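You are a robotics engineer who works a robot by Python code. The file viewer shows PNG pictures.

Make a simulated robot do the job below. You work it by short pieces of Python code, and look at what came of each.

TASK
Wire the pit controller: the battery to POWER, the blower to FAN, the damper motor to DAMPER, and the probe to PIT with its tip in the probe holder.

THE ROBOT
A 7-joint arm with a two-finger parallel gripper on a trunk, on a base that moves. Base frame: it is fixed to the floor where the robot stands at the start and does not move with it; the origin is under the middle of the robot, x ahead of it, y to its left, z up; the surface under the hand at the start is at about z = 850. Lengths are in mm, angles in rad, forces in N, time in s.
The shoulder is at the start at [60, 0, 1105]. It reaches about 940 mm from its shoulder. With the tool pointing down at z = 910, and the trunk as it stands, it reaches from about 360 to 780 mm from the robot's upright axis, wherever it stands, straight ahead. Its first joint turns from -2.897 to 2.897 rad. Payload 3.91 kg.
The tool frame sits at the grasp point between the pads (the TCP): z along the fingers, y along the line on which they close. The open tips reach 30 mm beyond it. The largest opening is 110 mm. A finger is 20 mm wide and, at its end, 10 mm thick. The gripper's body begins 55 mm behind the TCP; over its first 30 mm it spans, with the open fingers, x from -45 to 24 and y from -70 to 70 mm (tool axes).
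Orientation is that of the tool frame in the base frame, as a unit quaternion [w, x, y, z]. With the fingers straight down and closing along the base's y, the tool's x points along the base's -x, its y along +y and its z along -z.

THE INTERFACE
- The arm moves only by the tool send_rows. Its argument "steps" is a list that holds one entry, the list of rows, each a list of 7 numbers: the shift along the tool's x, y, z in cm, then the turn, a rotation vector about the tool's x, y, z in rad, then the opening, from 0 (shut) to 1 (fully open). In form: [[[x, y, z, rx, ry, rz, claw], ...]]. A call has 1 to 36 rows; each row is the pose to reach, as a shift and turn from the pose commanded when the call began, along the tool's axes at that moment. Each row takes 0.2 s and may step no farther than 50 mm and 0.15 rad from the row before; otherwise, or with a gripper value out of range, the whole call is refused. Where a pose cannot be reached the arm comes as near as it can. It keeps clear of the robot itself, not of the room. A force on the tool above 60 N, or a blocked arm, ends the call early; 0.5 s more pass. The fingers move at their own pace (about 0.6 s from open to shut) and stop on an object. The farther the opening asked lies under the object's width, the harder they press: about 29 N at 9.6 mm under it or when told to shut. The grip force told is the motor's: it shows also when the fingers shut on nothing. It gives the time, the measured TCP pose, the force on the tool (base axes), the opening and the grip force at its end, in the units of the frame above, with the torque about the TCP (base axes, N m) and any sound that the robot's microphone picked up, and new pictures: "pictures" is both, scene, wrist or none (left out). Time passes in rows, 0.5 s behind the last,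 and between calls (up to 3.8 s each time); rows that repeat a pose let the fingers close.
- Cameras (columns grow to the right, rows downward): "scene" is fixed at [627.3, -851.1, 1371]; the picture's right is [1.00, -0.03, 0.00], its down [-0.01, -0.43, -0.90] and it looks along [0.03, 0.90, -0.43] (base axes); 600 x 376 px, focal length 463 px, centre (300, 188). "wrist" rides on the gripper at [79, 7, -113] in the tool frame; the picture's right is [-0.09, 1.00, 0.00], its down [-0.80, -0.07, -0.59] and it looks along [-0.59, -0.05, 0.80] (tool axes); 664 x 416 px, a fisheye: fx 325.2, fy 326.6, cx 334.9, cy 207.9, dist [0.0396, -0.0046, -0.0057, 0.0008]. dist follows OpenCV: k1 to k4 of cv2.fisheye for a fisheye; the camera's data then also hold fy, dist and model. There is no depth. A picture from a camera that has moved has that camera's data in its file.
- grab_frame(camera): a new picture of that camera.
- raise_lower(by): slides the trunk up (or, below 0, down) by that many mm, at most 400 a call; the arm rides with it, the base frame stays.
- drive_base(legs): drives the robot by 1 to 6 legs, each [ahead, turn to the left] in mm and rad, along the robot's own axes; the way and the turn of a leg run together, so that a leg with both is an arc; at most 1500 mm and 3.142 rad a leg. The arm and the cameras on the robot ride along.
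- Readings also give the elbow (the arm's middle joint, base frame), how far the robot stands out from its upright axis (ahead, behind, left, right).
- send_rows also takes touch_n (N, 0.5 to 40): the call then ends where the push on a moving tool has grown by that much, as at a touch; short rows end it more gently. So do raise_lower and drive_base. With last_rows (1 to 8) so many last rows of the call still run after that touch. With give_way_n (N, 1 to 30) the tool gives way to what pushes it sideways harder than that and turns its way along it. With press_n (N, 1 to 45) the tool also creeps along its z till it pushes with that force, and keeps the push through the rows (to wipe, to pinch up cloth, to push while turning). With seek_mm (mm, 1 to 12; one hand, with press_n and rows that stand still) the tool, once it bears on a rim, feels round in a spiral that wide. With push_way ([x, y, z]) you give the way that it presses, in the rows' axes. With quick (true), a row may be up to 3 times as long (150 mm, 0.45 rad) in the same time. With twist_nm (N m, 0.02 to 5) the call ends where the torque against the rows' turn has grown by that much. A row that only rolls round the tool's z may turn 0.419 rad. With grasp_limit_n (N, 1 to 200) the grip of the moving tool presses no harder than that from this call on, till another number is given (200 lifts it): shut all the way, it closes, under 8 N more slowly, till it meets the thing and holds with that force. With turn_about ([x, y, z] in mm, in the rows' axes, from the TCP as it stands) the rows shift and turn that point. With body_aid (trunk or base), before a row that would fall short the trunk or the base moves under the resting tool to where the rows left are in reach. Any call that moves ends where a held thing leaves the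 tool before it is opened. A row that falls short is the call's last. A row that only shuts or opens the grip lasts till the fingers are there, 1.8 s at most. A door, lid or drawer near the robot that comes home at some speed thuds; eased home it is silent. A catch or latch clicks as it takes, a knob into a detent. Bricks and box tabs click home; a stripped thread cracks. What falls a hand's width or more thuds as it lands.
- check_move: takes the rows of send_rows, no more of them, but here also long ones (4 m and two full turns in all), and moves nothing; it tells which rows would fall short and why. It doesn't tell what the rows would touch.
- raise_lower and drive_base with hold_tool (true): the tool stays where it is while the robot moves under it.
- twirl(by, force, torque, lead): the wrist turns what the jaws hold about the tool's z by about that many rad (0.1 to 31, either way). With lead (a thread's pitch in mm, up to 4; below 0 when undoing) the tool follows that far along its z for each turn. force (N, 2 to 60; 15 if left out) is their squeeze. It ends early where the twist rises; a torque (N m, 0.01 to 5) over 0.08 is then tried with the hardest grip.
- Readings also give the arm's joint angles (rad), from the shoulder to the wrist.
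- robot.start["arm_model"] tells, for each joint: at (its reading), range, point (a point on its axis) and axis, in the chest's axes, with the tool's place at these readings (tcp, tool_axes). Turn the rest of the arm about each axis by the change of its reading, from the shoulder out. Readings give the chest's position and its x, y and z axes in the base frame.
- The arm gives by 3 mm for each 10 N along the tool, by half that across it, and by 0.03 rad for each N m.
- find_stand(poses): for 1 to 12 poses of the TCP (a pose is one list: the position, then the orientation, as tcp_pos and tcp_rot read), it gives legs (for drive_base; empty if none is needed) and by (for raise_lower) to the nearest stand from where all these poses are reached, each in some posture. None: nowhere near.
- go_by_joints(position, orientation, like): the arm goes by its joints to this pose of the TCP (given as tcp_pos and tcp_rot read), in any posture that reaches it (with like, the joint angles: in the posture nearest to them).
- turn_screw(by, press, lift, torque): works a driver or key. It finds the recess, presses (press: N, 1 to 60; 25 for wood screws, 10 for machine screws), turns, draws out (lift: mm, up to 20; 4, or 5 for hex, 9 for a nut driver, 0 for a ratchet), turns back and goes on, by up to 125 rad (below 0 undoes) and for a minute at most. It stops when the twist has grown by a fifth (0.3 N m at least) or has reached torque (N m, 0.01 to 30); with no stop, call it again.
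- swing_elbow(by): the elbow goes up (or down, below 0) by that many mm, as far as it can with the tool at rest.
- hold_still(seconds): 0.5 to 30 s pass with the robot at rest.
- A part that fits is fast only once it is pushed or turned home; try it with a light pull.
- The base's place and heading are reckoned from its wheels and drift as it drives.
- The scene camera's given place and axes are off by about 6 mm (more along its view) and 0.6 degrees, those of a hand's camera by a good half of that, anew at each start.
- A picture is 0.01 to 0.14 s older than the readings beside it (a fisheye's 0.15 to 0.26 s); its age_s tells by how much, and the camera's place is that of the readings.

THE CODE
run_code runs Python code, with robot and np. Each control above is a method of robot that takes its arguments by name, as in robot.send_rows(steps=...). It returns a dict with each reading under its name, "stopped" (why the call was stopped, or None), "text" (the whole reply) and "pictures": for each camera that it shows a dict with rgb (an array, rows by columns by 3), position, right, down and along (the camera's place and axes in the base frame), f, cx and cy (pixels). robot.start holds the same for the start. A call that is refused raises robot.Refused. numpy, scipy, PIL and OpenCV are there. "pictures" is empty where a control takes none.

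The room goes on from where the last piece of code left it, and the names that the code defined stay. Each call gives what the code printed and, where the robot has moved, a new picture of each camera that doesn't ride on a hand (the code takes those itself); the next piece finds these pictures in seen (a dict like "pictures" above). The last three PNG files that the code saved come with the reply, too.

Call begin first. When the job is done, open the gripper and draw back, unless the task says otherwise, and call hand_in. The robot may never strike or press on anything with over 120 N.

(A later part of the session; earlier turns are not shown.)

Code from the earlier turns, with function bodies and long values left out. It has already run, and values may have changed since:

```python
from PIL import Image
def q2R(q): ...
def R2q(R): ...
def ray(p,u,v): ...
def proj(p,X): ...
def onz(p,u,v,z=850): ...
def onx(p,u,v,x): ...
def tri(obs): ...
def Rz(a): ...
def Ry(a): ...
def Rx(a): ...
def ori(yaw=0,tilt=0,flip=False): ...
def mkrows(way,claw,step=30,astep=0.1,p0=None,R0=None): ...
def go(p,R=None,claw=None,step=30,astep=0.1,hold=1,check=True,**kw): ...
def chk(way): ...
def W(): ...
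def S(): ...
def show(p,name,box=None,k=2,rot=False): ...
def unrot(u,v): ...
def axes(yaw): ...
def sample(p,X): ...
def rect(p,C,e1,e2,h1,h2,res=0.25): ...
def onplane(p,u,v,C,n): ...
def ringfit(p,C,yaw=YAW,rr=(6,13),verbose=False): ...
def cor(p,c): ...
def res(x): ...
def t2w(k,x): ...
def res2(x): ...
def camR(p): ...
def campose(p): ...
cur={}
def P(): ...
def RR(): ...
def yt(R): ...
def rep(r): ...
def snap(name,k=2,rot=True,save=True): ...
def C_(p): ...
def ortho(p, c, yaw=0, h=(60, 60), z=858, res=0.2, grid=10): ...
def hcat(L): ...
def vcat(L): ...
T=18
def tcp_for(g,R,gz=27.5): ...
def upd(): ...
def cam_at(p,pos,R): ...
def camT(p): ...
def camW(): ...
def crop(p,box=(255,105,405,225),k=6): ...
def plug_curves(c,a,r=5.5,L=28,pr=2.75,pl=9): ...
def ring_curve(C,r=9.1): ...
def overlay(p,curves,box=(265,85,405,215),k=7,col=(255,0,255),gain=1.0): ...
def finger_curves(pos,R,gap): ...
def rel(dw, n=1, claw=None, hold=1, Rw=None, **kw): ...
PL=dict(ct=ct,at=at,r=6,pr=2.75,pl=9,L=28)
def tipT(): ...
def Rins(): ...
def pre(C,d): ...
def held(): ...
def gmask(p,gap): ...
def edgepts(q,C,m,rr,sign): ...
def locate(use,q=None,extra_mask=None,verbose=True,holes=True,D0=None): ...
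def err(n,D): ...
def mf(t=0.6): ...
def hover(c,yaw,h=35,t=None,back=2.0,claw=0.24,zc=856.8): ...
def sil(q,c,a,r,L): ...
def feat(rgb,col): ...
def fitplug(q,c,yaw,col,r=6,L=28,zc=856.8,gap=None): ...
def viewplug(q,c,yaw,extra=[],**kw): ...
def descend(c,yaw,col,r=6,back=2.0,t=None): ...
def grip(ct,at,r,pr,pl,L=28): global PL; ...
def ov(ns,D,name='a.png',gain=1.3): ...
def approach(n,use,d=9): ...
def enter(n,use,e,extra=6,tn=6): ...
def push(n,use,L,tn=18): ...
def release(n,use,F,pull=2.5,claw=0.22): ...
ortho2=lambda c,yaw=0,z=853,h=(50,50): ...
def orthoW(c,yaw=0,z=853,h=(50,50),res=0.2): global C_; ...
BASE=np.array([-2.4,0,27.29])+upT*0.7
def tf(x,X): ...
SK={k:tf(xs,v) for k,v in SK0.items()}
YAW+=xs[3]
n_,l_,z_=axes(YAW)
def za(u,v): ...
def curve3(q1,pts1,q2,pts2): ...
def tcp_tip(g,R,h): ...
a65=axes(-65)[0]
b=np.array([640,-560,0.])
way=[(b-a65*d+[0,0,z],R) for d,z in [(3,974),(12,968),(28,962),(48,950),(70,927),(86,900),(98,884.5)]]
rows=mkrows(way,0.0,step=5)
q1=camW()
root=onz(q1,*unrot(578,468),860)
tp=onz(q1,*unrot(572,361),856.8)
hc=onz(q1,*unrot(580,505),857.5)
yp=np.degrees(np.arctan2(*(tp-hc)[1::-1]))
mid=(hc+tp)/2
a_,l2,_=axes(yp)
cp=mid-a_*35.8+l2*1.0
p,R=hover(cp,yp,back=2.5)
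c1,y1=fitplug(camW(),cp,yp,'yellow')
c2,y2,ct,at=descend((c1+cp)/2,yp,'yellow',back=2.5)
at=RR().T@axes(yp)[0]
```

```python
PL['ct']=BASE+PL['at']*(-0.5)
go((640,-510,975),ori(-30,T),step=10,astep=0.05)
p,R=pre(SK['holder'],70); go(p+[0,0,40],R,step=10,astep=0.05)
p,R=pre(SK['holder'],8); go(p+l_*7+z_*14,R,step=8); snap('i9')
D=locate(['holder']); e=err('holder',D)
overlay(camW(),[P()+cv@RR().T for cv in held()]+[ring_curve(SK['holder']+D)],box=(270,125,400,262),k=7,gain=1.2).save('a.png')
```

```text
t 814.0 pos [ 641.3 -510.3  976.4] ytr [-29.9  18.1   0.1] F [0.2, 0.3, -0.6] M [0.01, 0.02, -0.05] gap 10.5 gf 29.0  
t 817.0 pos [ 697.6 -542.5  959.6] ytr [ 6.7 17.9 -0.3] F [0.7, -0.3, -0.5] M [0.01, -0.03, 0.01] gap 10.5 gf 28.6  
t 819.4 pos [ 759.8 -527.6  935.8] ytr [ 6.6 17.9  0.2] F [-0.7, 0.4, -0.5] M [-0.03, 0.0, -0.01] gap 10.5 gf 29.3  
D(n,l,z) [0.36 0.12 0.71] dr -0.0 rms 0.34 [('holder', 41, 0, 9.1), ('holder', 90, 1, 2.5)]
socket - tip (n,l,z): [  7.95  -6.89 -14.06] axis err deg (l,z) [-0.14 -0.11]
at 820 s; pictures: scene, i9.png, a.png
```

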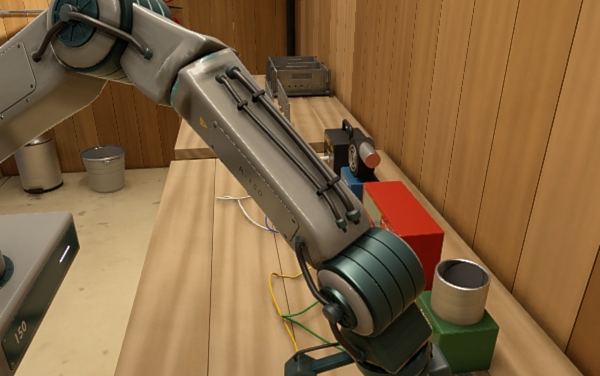

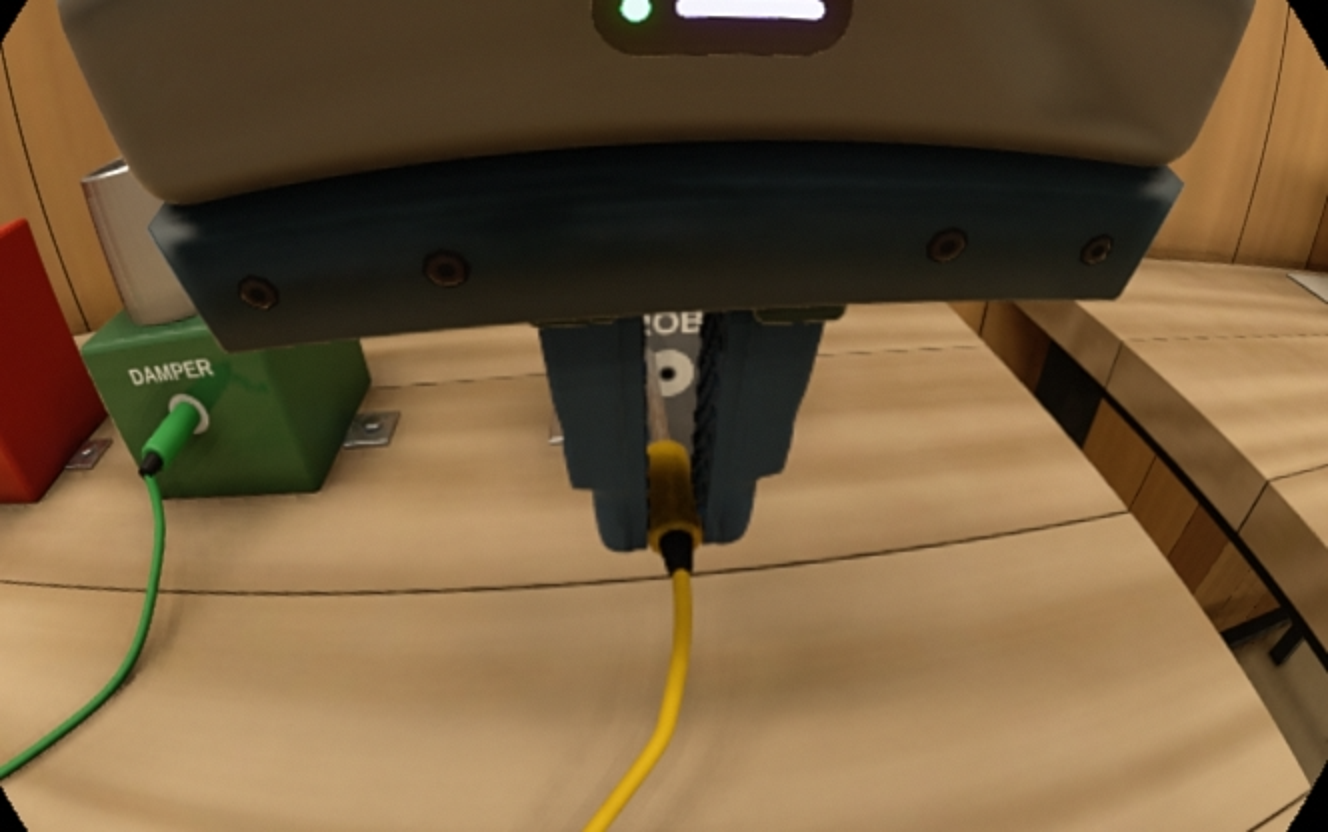

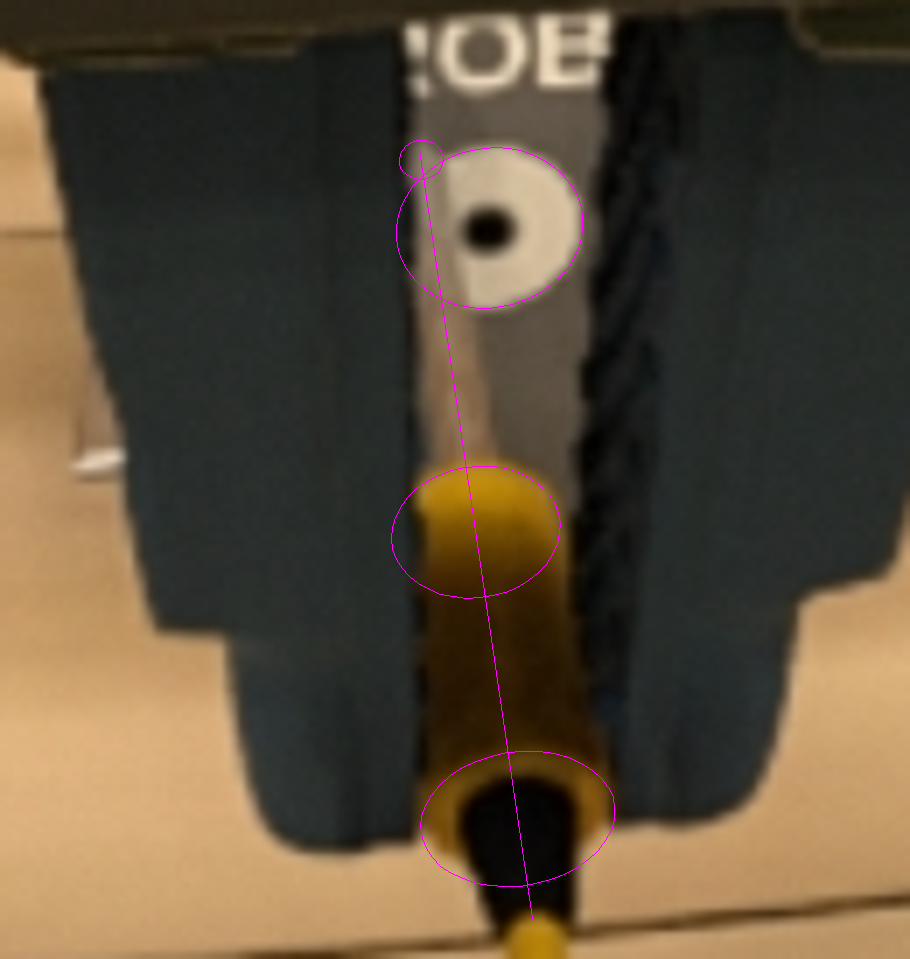

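```python
Dk=D.copy()
rel(e+l_*0.3-n_*5,n=5); snap('tmp',save=False); err('holder',Dk)
I1=overlay(camW(),[P()+cv@RR().T for cv in held()],box=(310,190,370,262),k=10,gain=1.2)
rel(n_*20,n=28,hold=0,touch_n=3); mf(); e=err('holder',Dk)
I2=overlay(camW(),[P()+cv@RR().T for cv in held()],box=(310,190,370,262),k=10,gain=1.2)
hcat([I1,I2]).save('a.png')
```

```text
t 821.3 pos [ 762.7 -533.4  919.7] ytr [ 6.5 17.8  0.2] F [-0.4, 0.5, 0.1] M [-0.01, 0.0, 0.03] gap 10.5 gf 29.0  
socket - tip (n,l,z): [ 5.73 -0.83  1.93] axis err deg (l,z) [-0.17 -0.13]
t 827.8 pos [ 781.8 -530.9  920.9] ytr [ 6.5 17.9  0. ] F [-0.5, -2.0, 1.2] M [-0.06, -0.05, -0.17] gap 10.5 gf 29.6  
mean F (n,l,z) [-1.02 -2.41  0.55] M [-0.05, -0.02, -0.18] []
socket - tip (n,l,z): [-13.68  -1.05   0.72] axis err deg (l,z) [-0.17 -0.09]
at 828 s; pictures: scene, a.png
```

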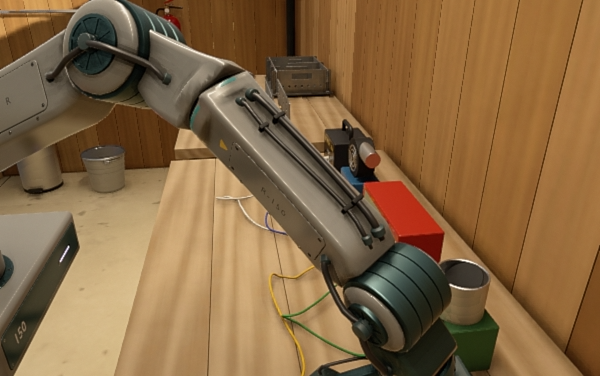

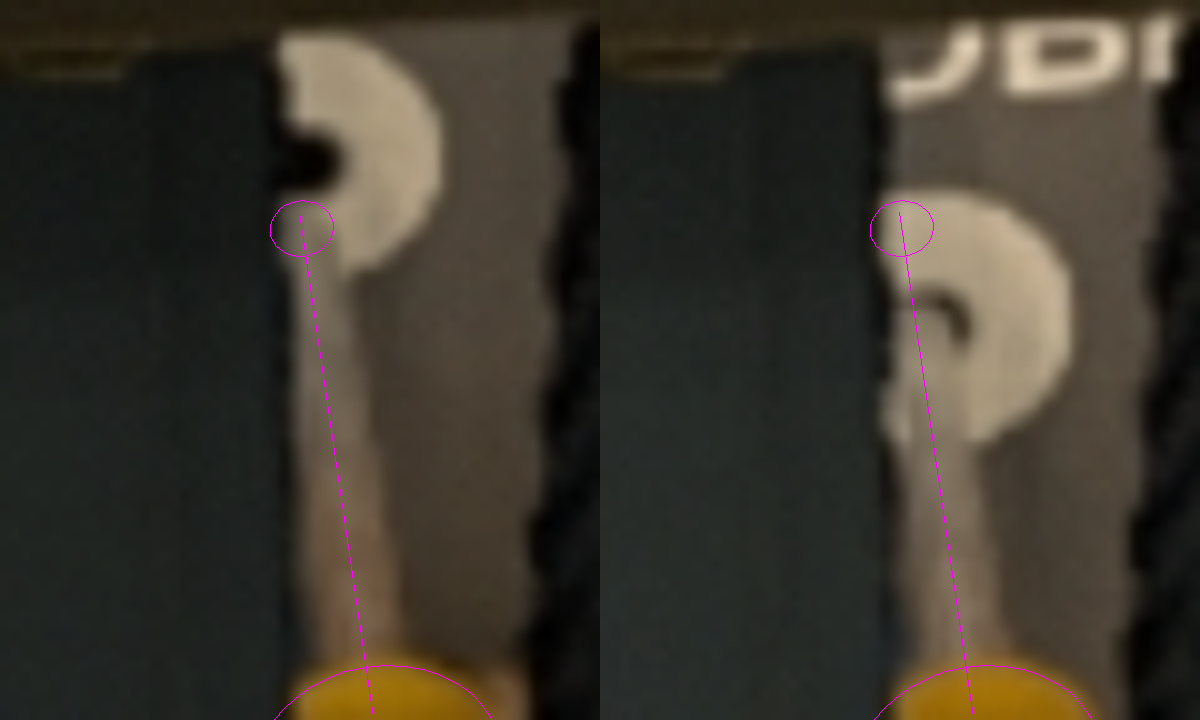

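```python
rel(-l_*0.8+z_*0.2,n=1); F=mf()
for i in range(2):
    r=rel(n_*13,n=18,hold=0,touch_n=8); F=mf(); e=err('holder',Dk)
    if r['stopped']: break
    corr=l_*np.clip((F@l_)/3.5,-.8,.8)+z_*np.clip(F[2]/3.5,-.8,.8)
    if np.linalg.norm(corr)>0.3: rel(corr,n=1)
overlay(camW(),[P()+cv@RR().T for cv in held()],box=(290,125,390,262),k=7,gain=1.2).save('a.png')
```

```text
t 828.8 pos [ 781.9 -531.6  921.3] ytr [ 6.8 17.9  0.1] F [-0.4, -1.9, 0.0] M [-0.06, 0.01, -0.11] gap 10.5 gf 28.5  
mean F (n,l,z) [-0.34 -0.94  0.  ] M [-0.04, -0.02, -0.1] []
t 833.4 pos [ 794.9 -530.1  921.5] ytr [ 6.8 17.8  0.1] F [-0.8, -1.4, -1.1] M [-0.03, 0.07, -0.1] gap 10.5 gf 29.3  
mean F (n,l,z) [-2.27 -1.08 -0.05] M [-0.06, 0.04, -0.08] []
socket - tip (n,l,z): [-26.62  -0.65   0.39] axis err deg (l,z) [ 0.07 -0.19]
t 834.5 pos [ 794.8 -530.2  921.3] ytr [ 6.8 17.9  0.1] F [-0.6, -0.6, 0.1] M [0.0, 0.02, -0.06] gap 10.5 gf 29.7  
t 837.2 pos [ 799.3 -530.6  921.7] ytr [ 6.9 17.5  0.2] F [-0.6, -0.2, 0.0] M [-0.02, -0.01, -0.09] gap 10.5 gf 29.3 STOP stopped in row 11: the force on the tool changed by as much as was asked; the commanded pose now lies on the row's line, as far along as the tool got ["stopped in row 11: the force on the tool changed by as much as was asked; the commanded pose now lies on the row's line, as far along as the tool got"]
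mean F (n,l,z) [-0.14 -0.81  0.11] M [-0.01, -0.06, -0.06] []
socket - tip (n,l,z): [-30.89   0.18   0.45] axis err deg (l,z) [ 0.23 -0.47]
at 838 s; pictures: scene, a.png
```

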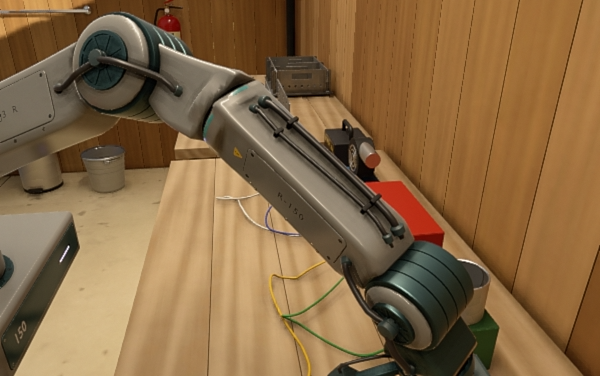

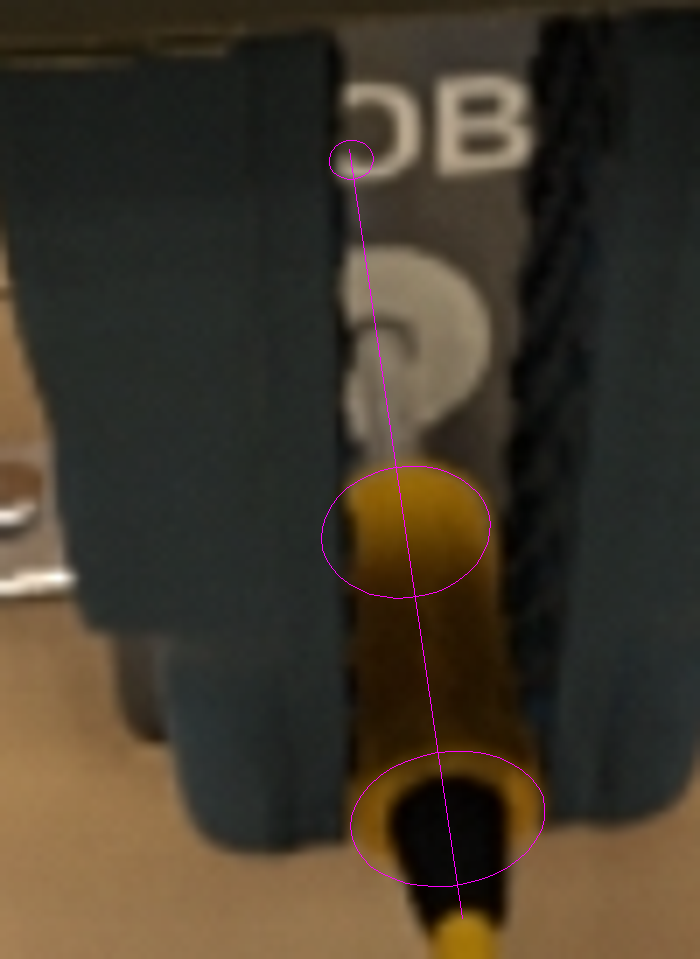

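```python
r=rel(n_*10,n=18,hold=0,touch_n=16); F=mf(); e=err('holder',Dk)
overlay(camW(),[P()+cv@RR().T for cv in held()],box=(290,125,390,262),k=7,gain=1.2).save('a.png')
```

```text
t 841.6 pos [ 805.9 -529.1  920.8] ytr [ 7.  17.6  0.2] F [-7.1, 0.4, -0.4] M [0.03, 0.12, -0.03] gap 10.5 gf 29.5  
mean F (n,l,z) [-6.05 -0.17  0.7 ] M [0.0, 0.08, -0.02] []
socket - tip (n,l,z): [-37.83  -0.7    1.24] axis err deg (l,z) [ 0.28 -0.34]
at 842 s; pictures: scene, a.png
```

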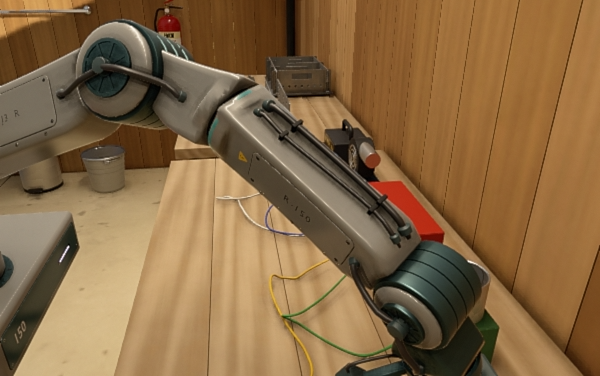

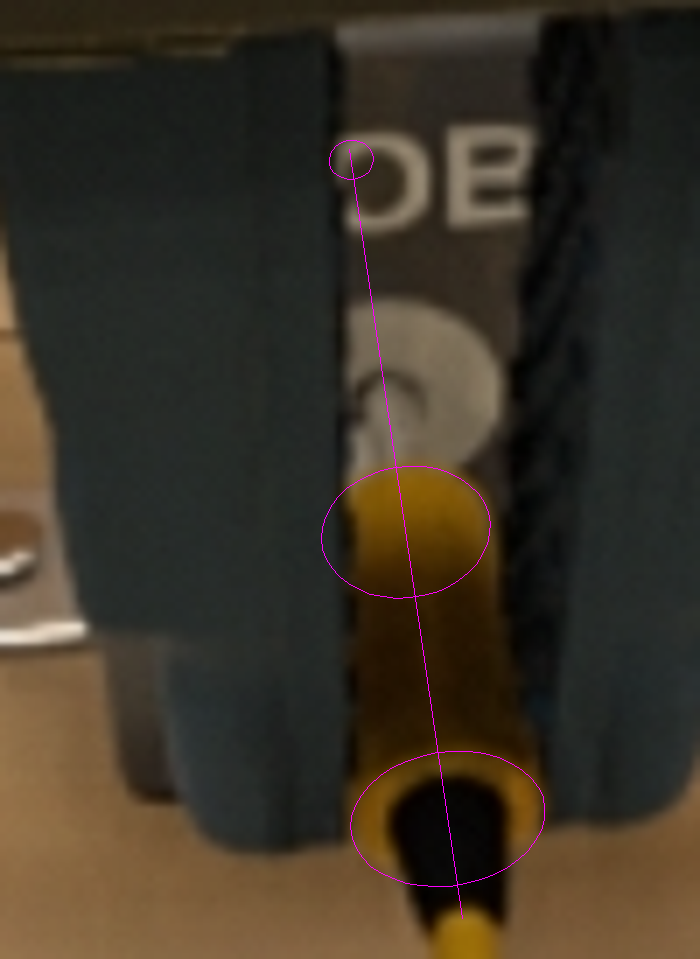

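```python
r=rel(n_*21,n=34,hold=0,touch_n=13); F=mf(); e=err('holder',Dk)
overlay(camW(),[P()+cv@RR().T for cv in held()],box=(290,125,390,262),k=7,gain=1.4).save('a.png')
```

```text
t 849.2 pos [ 823.2 -527.6  922.4] ytr [ 6.9 17.3  0.5] F [-17.4, 1.1, 2.2] M [0.05, 0.19, 0.02] gap 10.5 gf 28.9  ['heard: snap']
mean F (n,l,z) [-17.52   3.14   1.93] M [0.01, 0.22, -0.01] []
socket - tip (n,l,z): [-54.93  -0.14  -0.04] axis err deg (l,z) [ 0.22 -0.67]
at 850 s; pictures: scene, a.png
```

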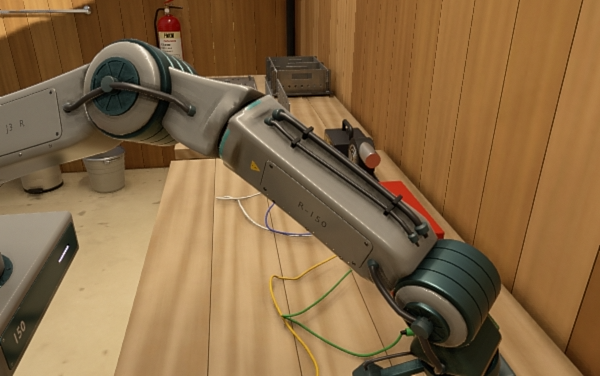

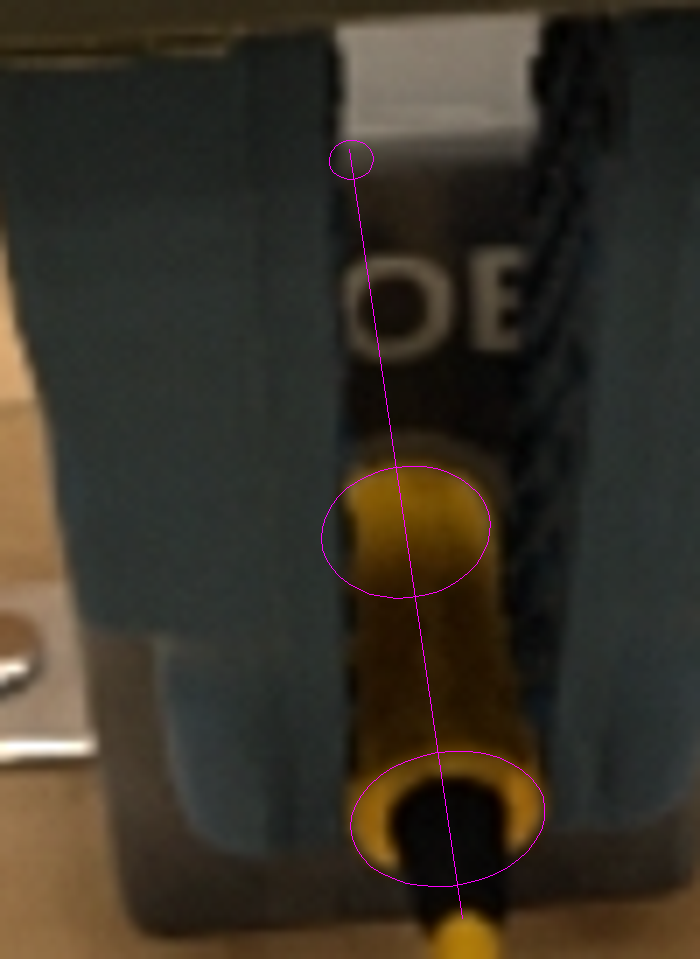

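```python
release('holder',None,F)
go((760,-470,1000),ori(YAW,20),claw=1.0)
go((770,-440,975),ori(YAW,25)); snap('z1')
go((700,-250,1030),ori(YAW,20))
go((745,-110,985),ori(YAW,25)); snap('z2')
go((660,50,1030),ori(YAW,25))
go((660,200,990),ori(YAW+15,35)); snap('z3')
```

```text
t 851.1 pos [ 823.  -527.2  921.7] ytr [ 7.  17.9  0.1] F [-1.8, -0.2, 1.5] M [-0.05, 0.03, -0.06] gap 10.5 gf 29.1  
mean F (n,l,z) [-2.24 -0.85  1.07] M [-0.01, 0.03, -0.09] []
t 852.4 pos [ 822.3 -527.6  920.5] ytr [ 6.9 18.   0.1] F [2.4, 0.3, -0.1] M [0.0, -0.02, -0.08] gap 10.5 gf 28.6  
mean F (n,l,z) [ 2.47 -0.43  0.6 ] M [-0.03, -0.04, -0.07] []
t 853.5 pos [ 822.2 -527.7  920.5] ytr [ 6.9 18.   0.1] F [2.1, 0.3, -0.6] M [-0.02, -0.07, -0.08] gap 10.5 gf 29.1  
t 854.9 pos [ 821.1 -526.9  920.6] ytr [ 7.  18.   0.1] F [0.4, 0.2, 0.6] M [-0.01, -0.02, -0.01] gap 24.5 gf 0.1  ['mean force: [0.89, 0.01, 0.18]']
t 856.4 pos [ 810.2 -527.6  955.1] ytr [ 6.9 18.   0. ] F [-0.5, -0.4, -0.7] M [-0.02, 0.03, 0.03] gap 24.5 gf 0.1  
t 857.4 pos [ 780.  -531.8  975.6] ytr [ 6.5 24.6  0.1] F [0.6, -0.2, 1.1] M [0.01, -0.01, -0.01] gap 24.5 gf 0.1  
t 858.4 pos [ 760.4 -469.9  999.7] ytr [ 7.  20.3 -0.2] F [-0.6, 0.0, -0.1] M [0.03, -0.03, 0.0] gap 110.0 gf 0.1  
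t 859.4 pos [ 769.7 -440.5  975.5] ytr [ 6.4 24.9  0.2] F [-1.4, 0.6, -0.1] M [-0.01, 0.0, 0.0] gap 110.0 gf 0.1  
t 862.1 pos [ 699.7 -251.1 1029.6] ytr [ 6.6 20.2  0. ] F [-0.1, -1.1, 0.3] M [0.03, -0.01, 0.01] gap 110.0 gf 0.1  
t 863.8 pos [ 743.7 -108.   983.4] ytr [ 6.9 25.  -0.1] F [0.4, -0.5, -0.5] M [0.01, -0.03, 0.01] gap 110.0 gf 0.2  
t 866.2 pos [ 660.7   48.6 1031.3] ytr [ 6.9 24.9 -0.1] F [0.5, -0.8, -0.1] M [-0.01, 0.01, -0.01] gap 110.0 gf 0.1  
t 868.1 pos [659.6 200.6 989.4] ytr [21.6 35.   0.3] F [0.0, 0.3, 0.1] M [0.01, -0.02, -0.02] gap 110.0 gf 0.1
at 869 s; pictures: scene, z1.png, z2.png, z3.png
```

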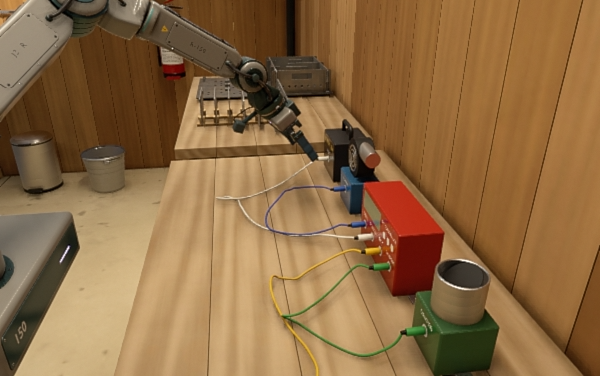

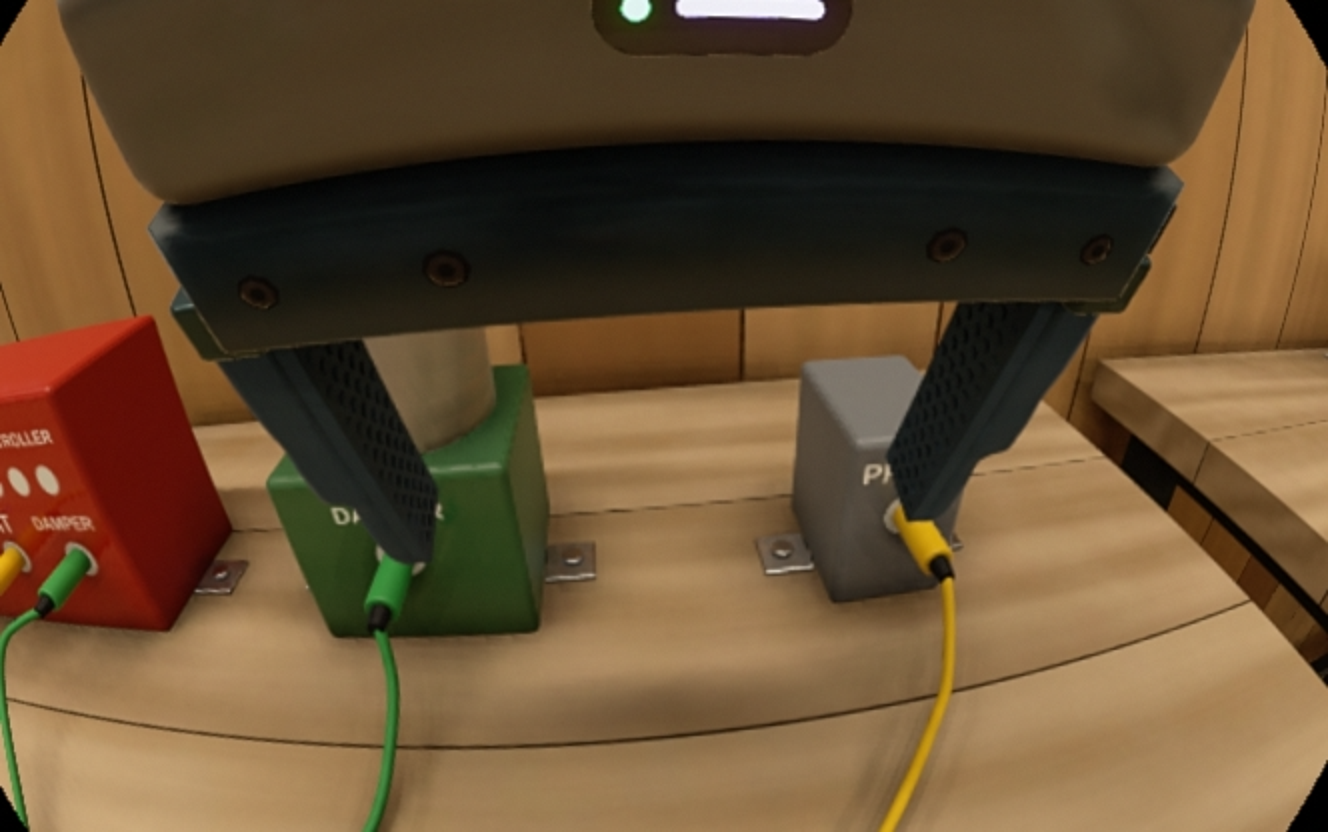

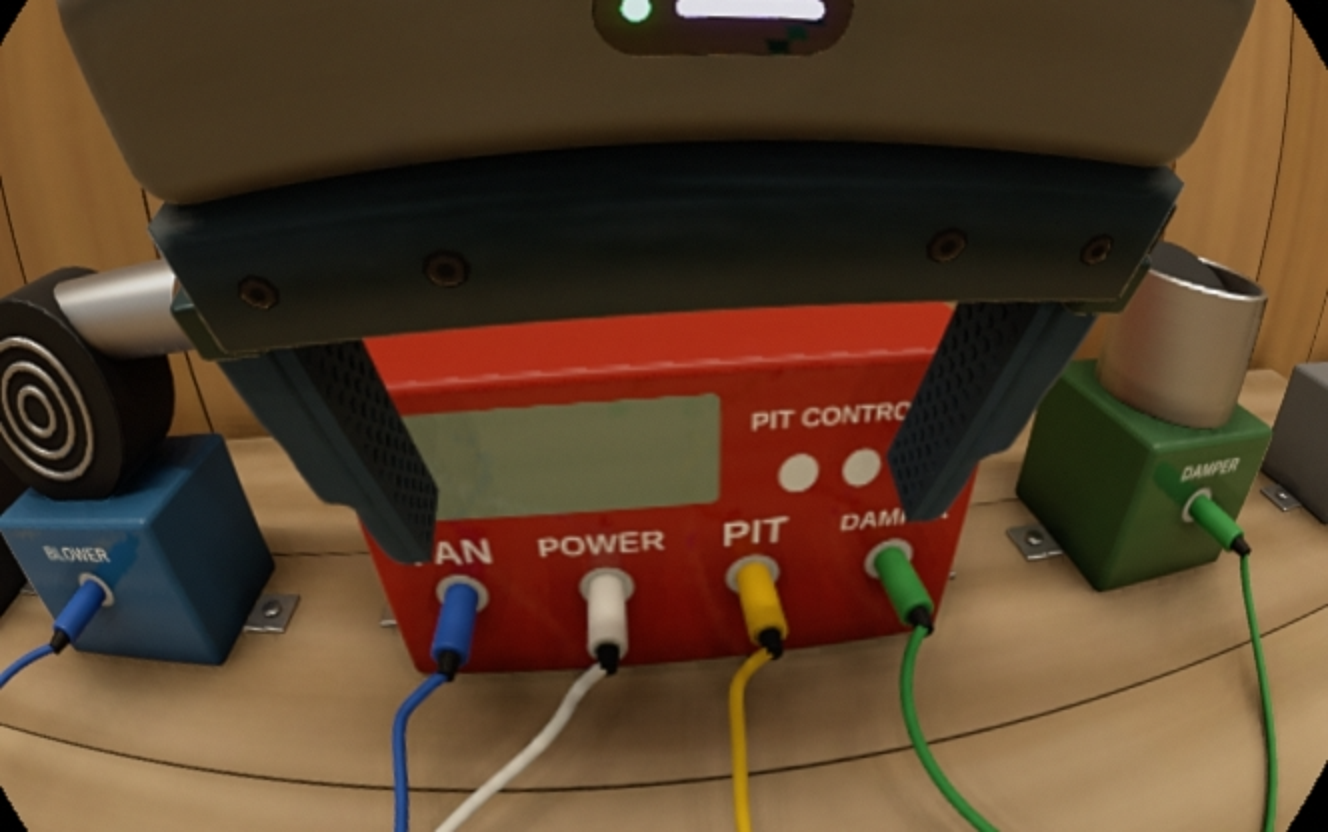

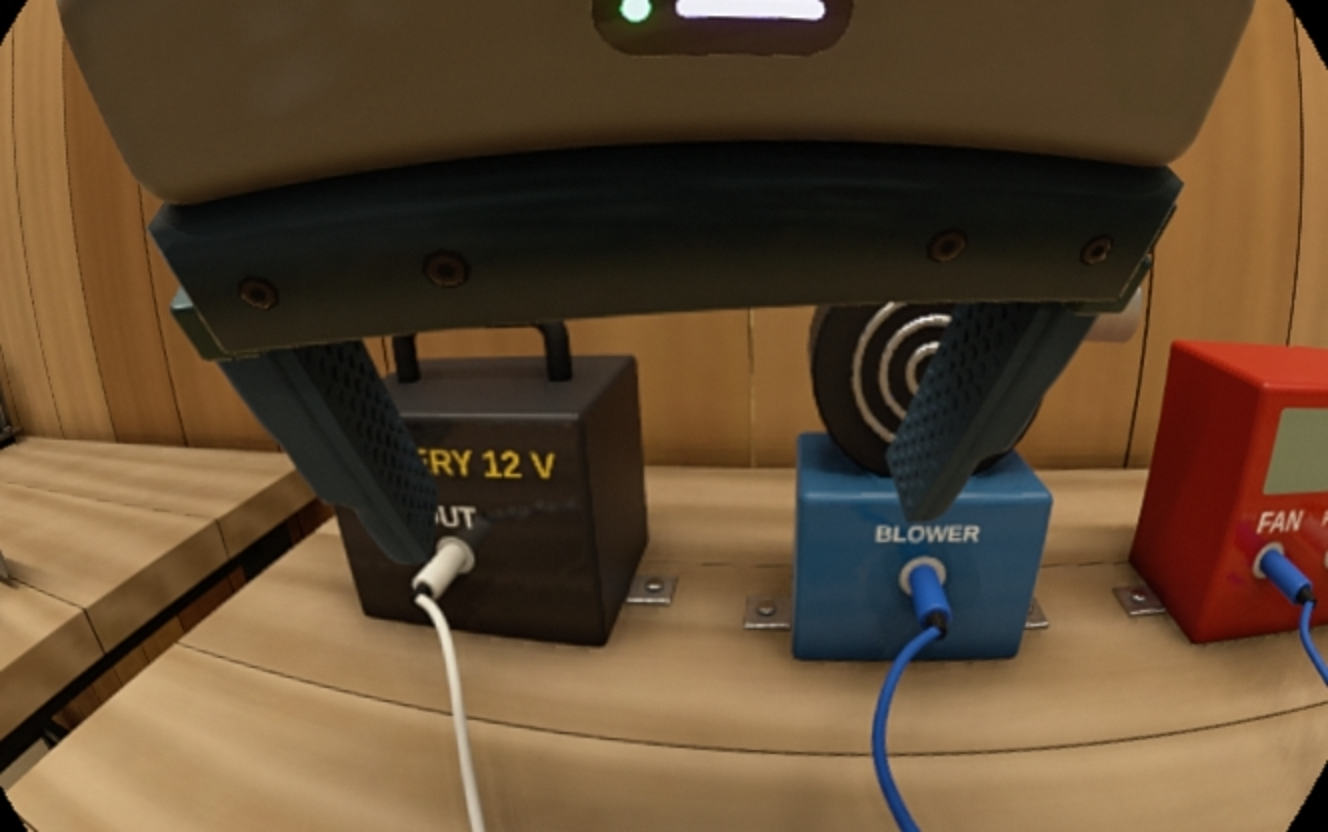

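```python
go((640,50,1060),ori(0,20))
go((740,-60,1060),ori(-60,10),astep=0.08)
go((765,-130,1035),ori(-83,5),astep=0.08); snap('z4',save=False); qz=camW()
def flush(q,n):
    uv=proj(q,SK[n]-n_*14).astype(int)
    return overlay(q,plug_curves(SK[n]-n_*14,n_,r=6)[:2],box=(uv[0]-35,uv[1]-28,uv[0]+35,uv[1]+28),k=6,gain=1.2)
show(qz,'z4.png',rot=True)
go((720,-450,1060),ori(-83,10))
chk([((800,-550,985),ori(-83,12))])
go((800,-550,985),ori(-83,12),touch_n=6); snap('z5'); q5=camW()
flush(q5,'holder').resize((840,672),Image.BICUBIC).save('a.png')
```

```text
t 870.3 pos [ 640.3   49.7 1061.6] ytr [-0.  20.  -0.1] F [0.6, 0.1, 0.0] M [0.03, -0.01, 0.01] gap 110.0 gf 0.1  
t 873.8 pos [ 740.2  -58.9 1059.8] ytr [-59.9  10.2  -0. ] F [-0.1, 0.5, 0.0] M [-0.02, -0.01, 0.01] gap 110.0 gf 0.1  
t 875.5 pos [ 765.1 -130.1 1036.1] ytr [-83.1   5.   -0.2] F [0.5, -0.5, -0.4] M [0.01, 0.0, -0.01] gap 110.0 gf 0.0  
t 878.8 pos [ 720.7 -451.3 1058.5] ytr [-82.8   9.9   0.1] F [-0.1, 0.4, 0.7] M [0.02, -0.01, 0.01] gap 110.0 gf 0.0  
every row is in reach
t 885.3 pos [ 798.6 -550.   984.8] ytr [-83.3  12.    0.1] F [-0.1, 0.0, -0.7] M [0.02, 0.03, 0.0] gap 110.0 gf 0.1
at 886 s; pictures: scene, z4.png, z5.png, a.png
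```

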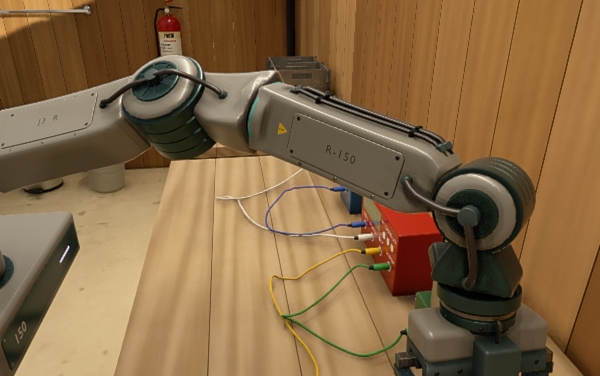

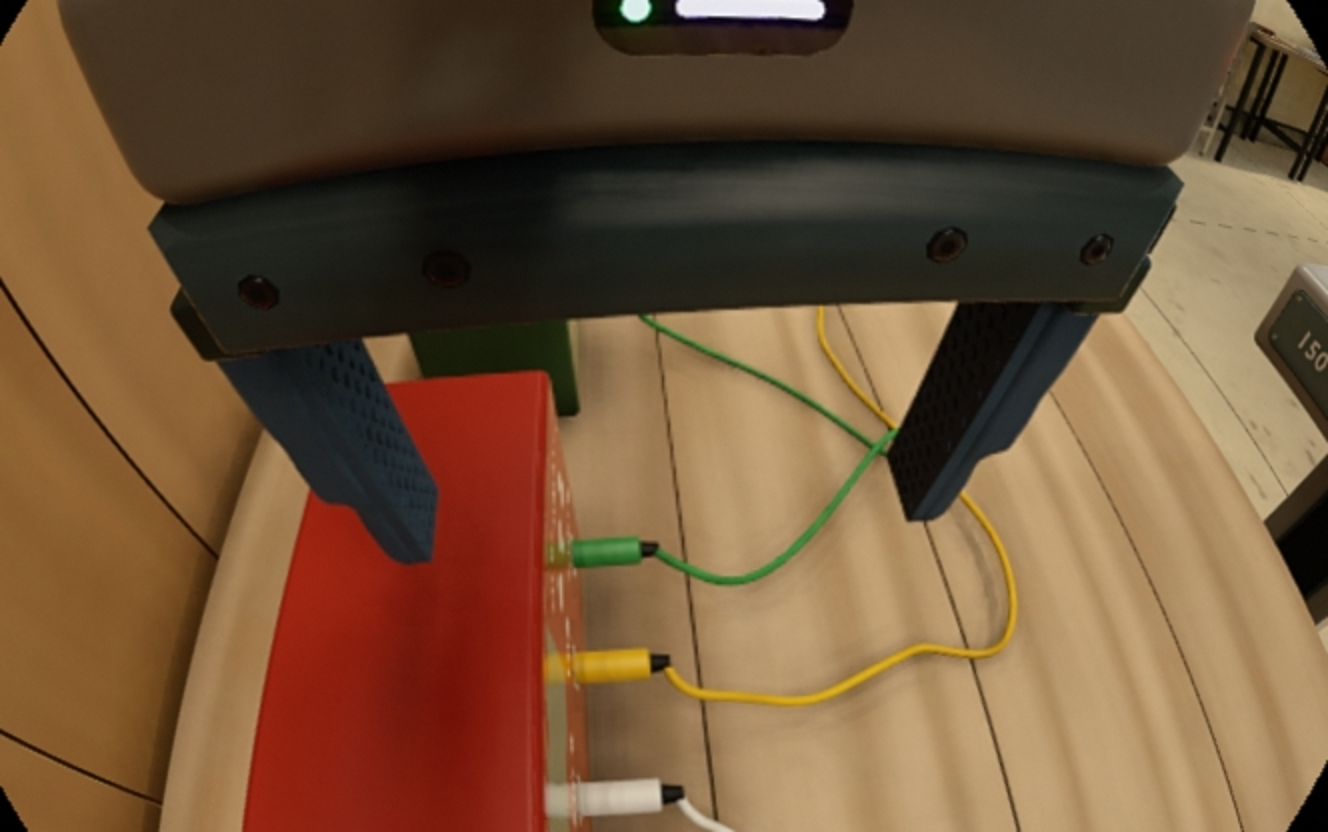

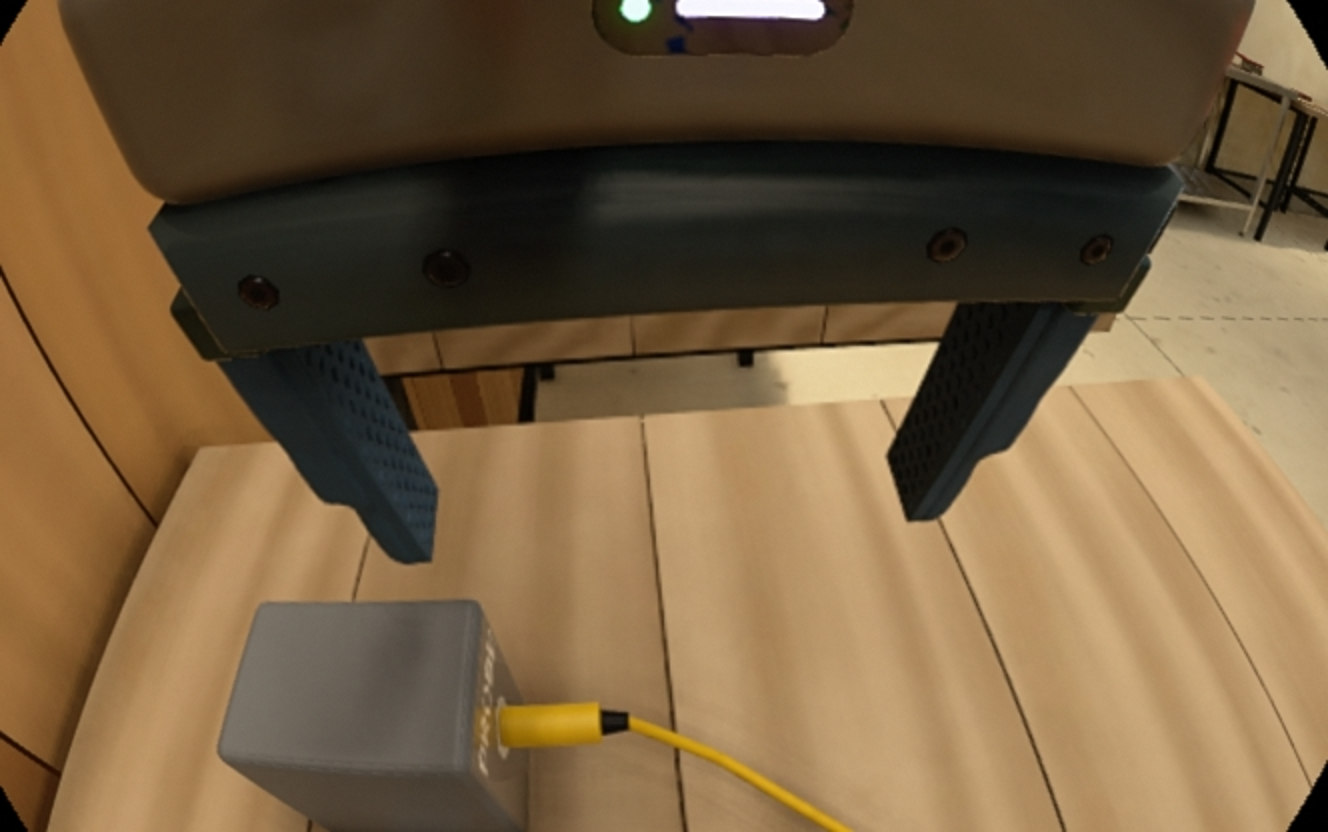

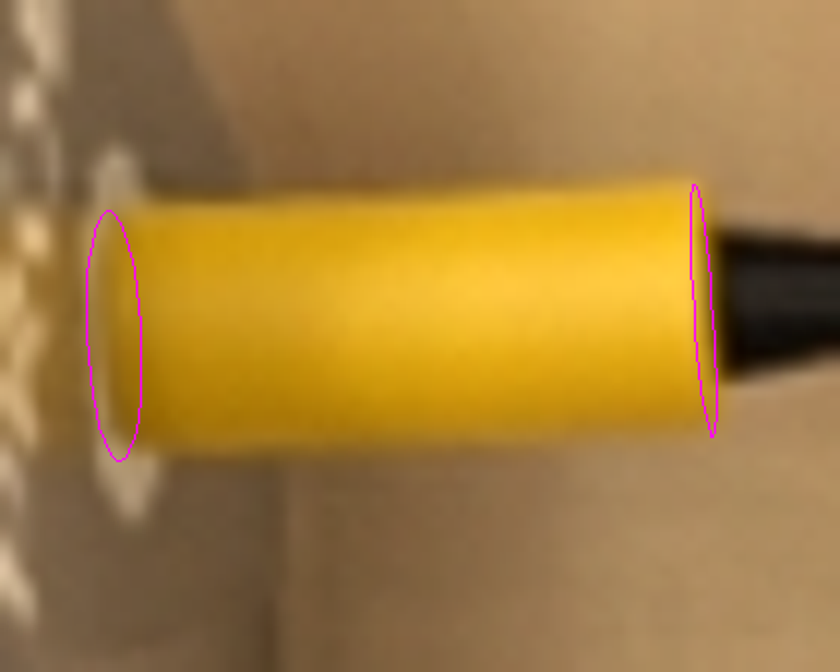

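```python
go((720,-500,1080),ori(-70,10))
go((500,-250,1200),ori(YAW,10),claw=1.0)
robot.hold_still(seconds=3); snap('fin')
show(S(),'s.png',box=(140,90,520,376),k=3)
```

```text
t 887.5 pos [ 720.8 -499.7 1079.9] ytr [-70.   10.2  -0.1] F [0.7, 0.2, 0.2] M [-0.02, 0.01, -0.03] gap 110.0 gf 0.0  
t 890.8 pos [ 500.  -250.1 1200.7] ytr [ 7.  10.3  0.3] F [-0.8, -0.6, 0.7] M [-0.04, 0.02, 0.0] gap 110.0 gf 0.0
at 894 s; pictures: scene, fin.png, s.png
```

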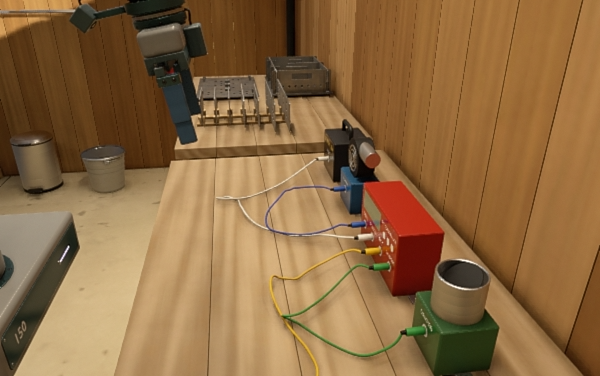

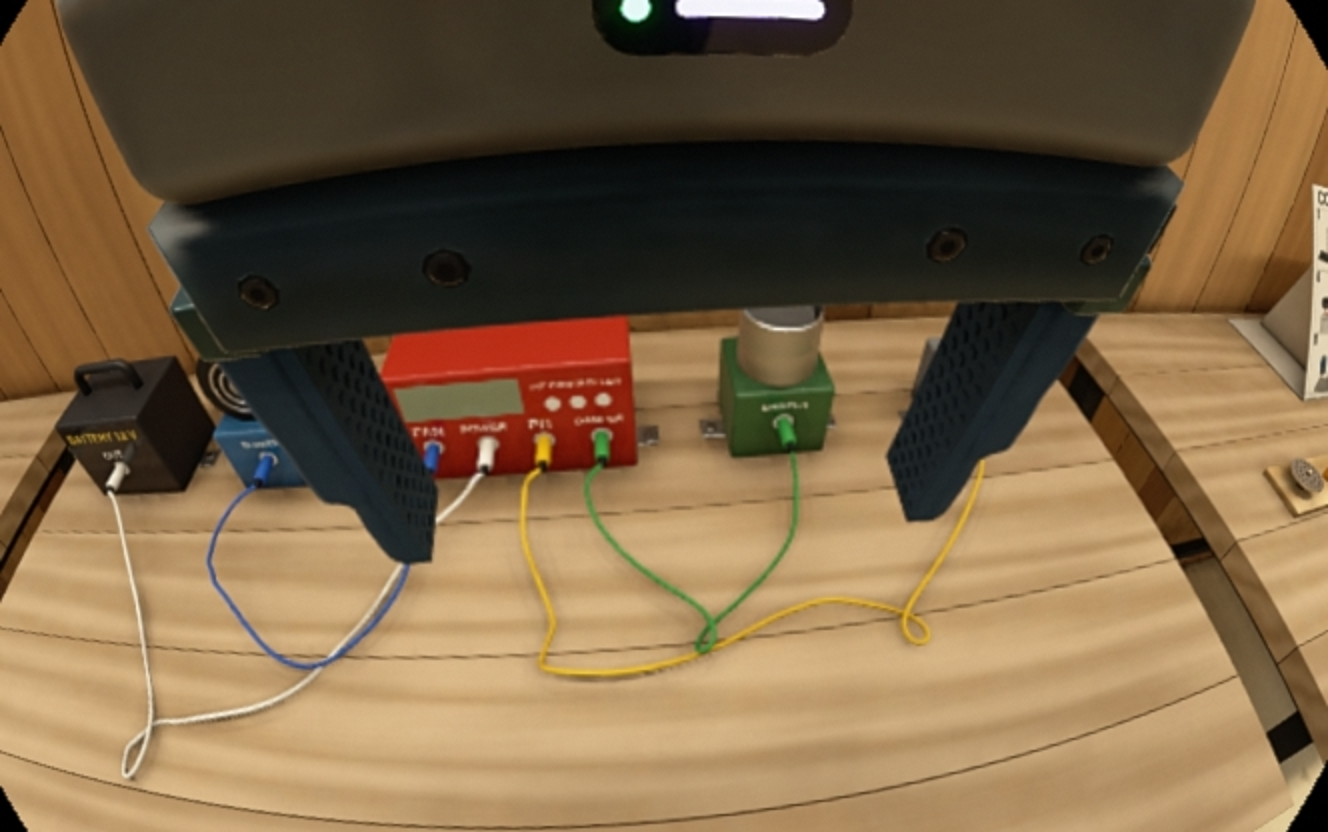

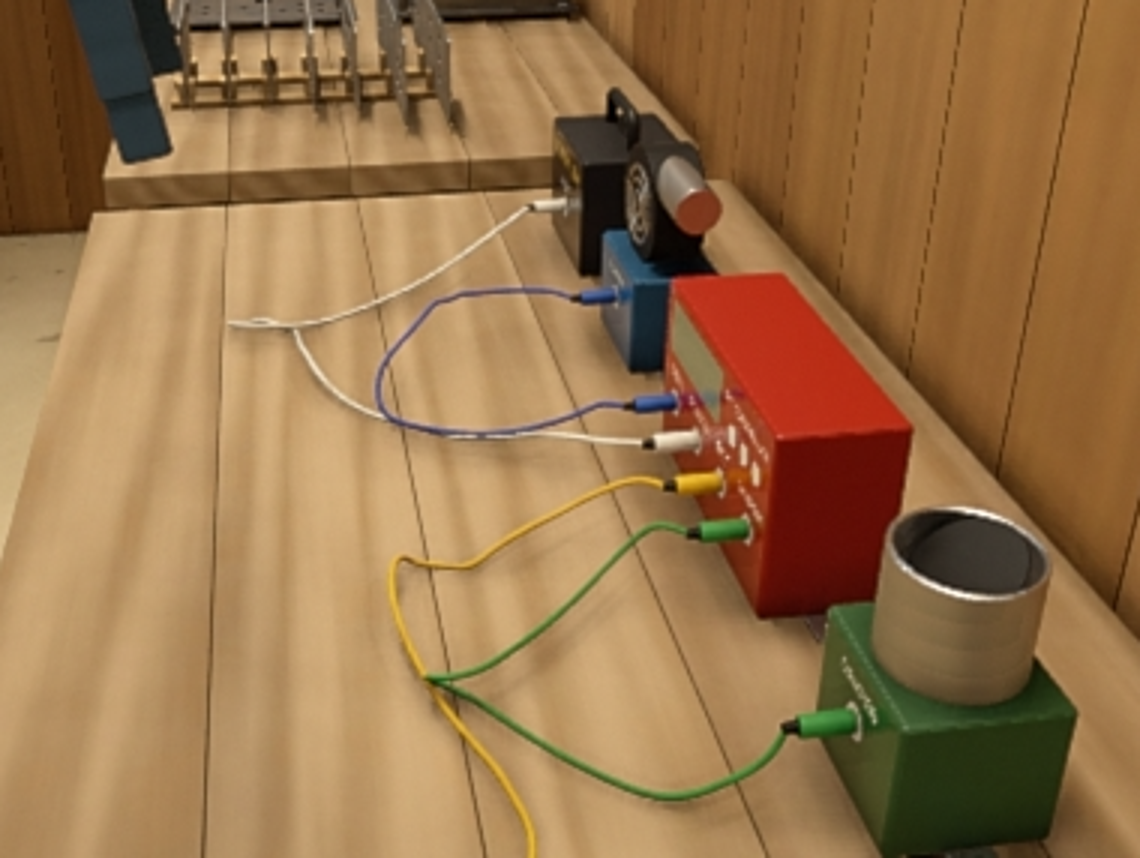

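Request:
hand_in()

```text
Handed in.
```

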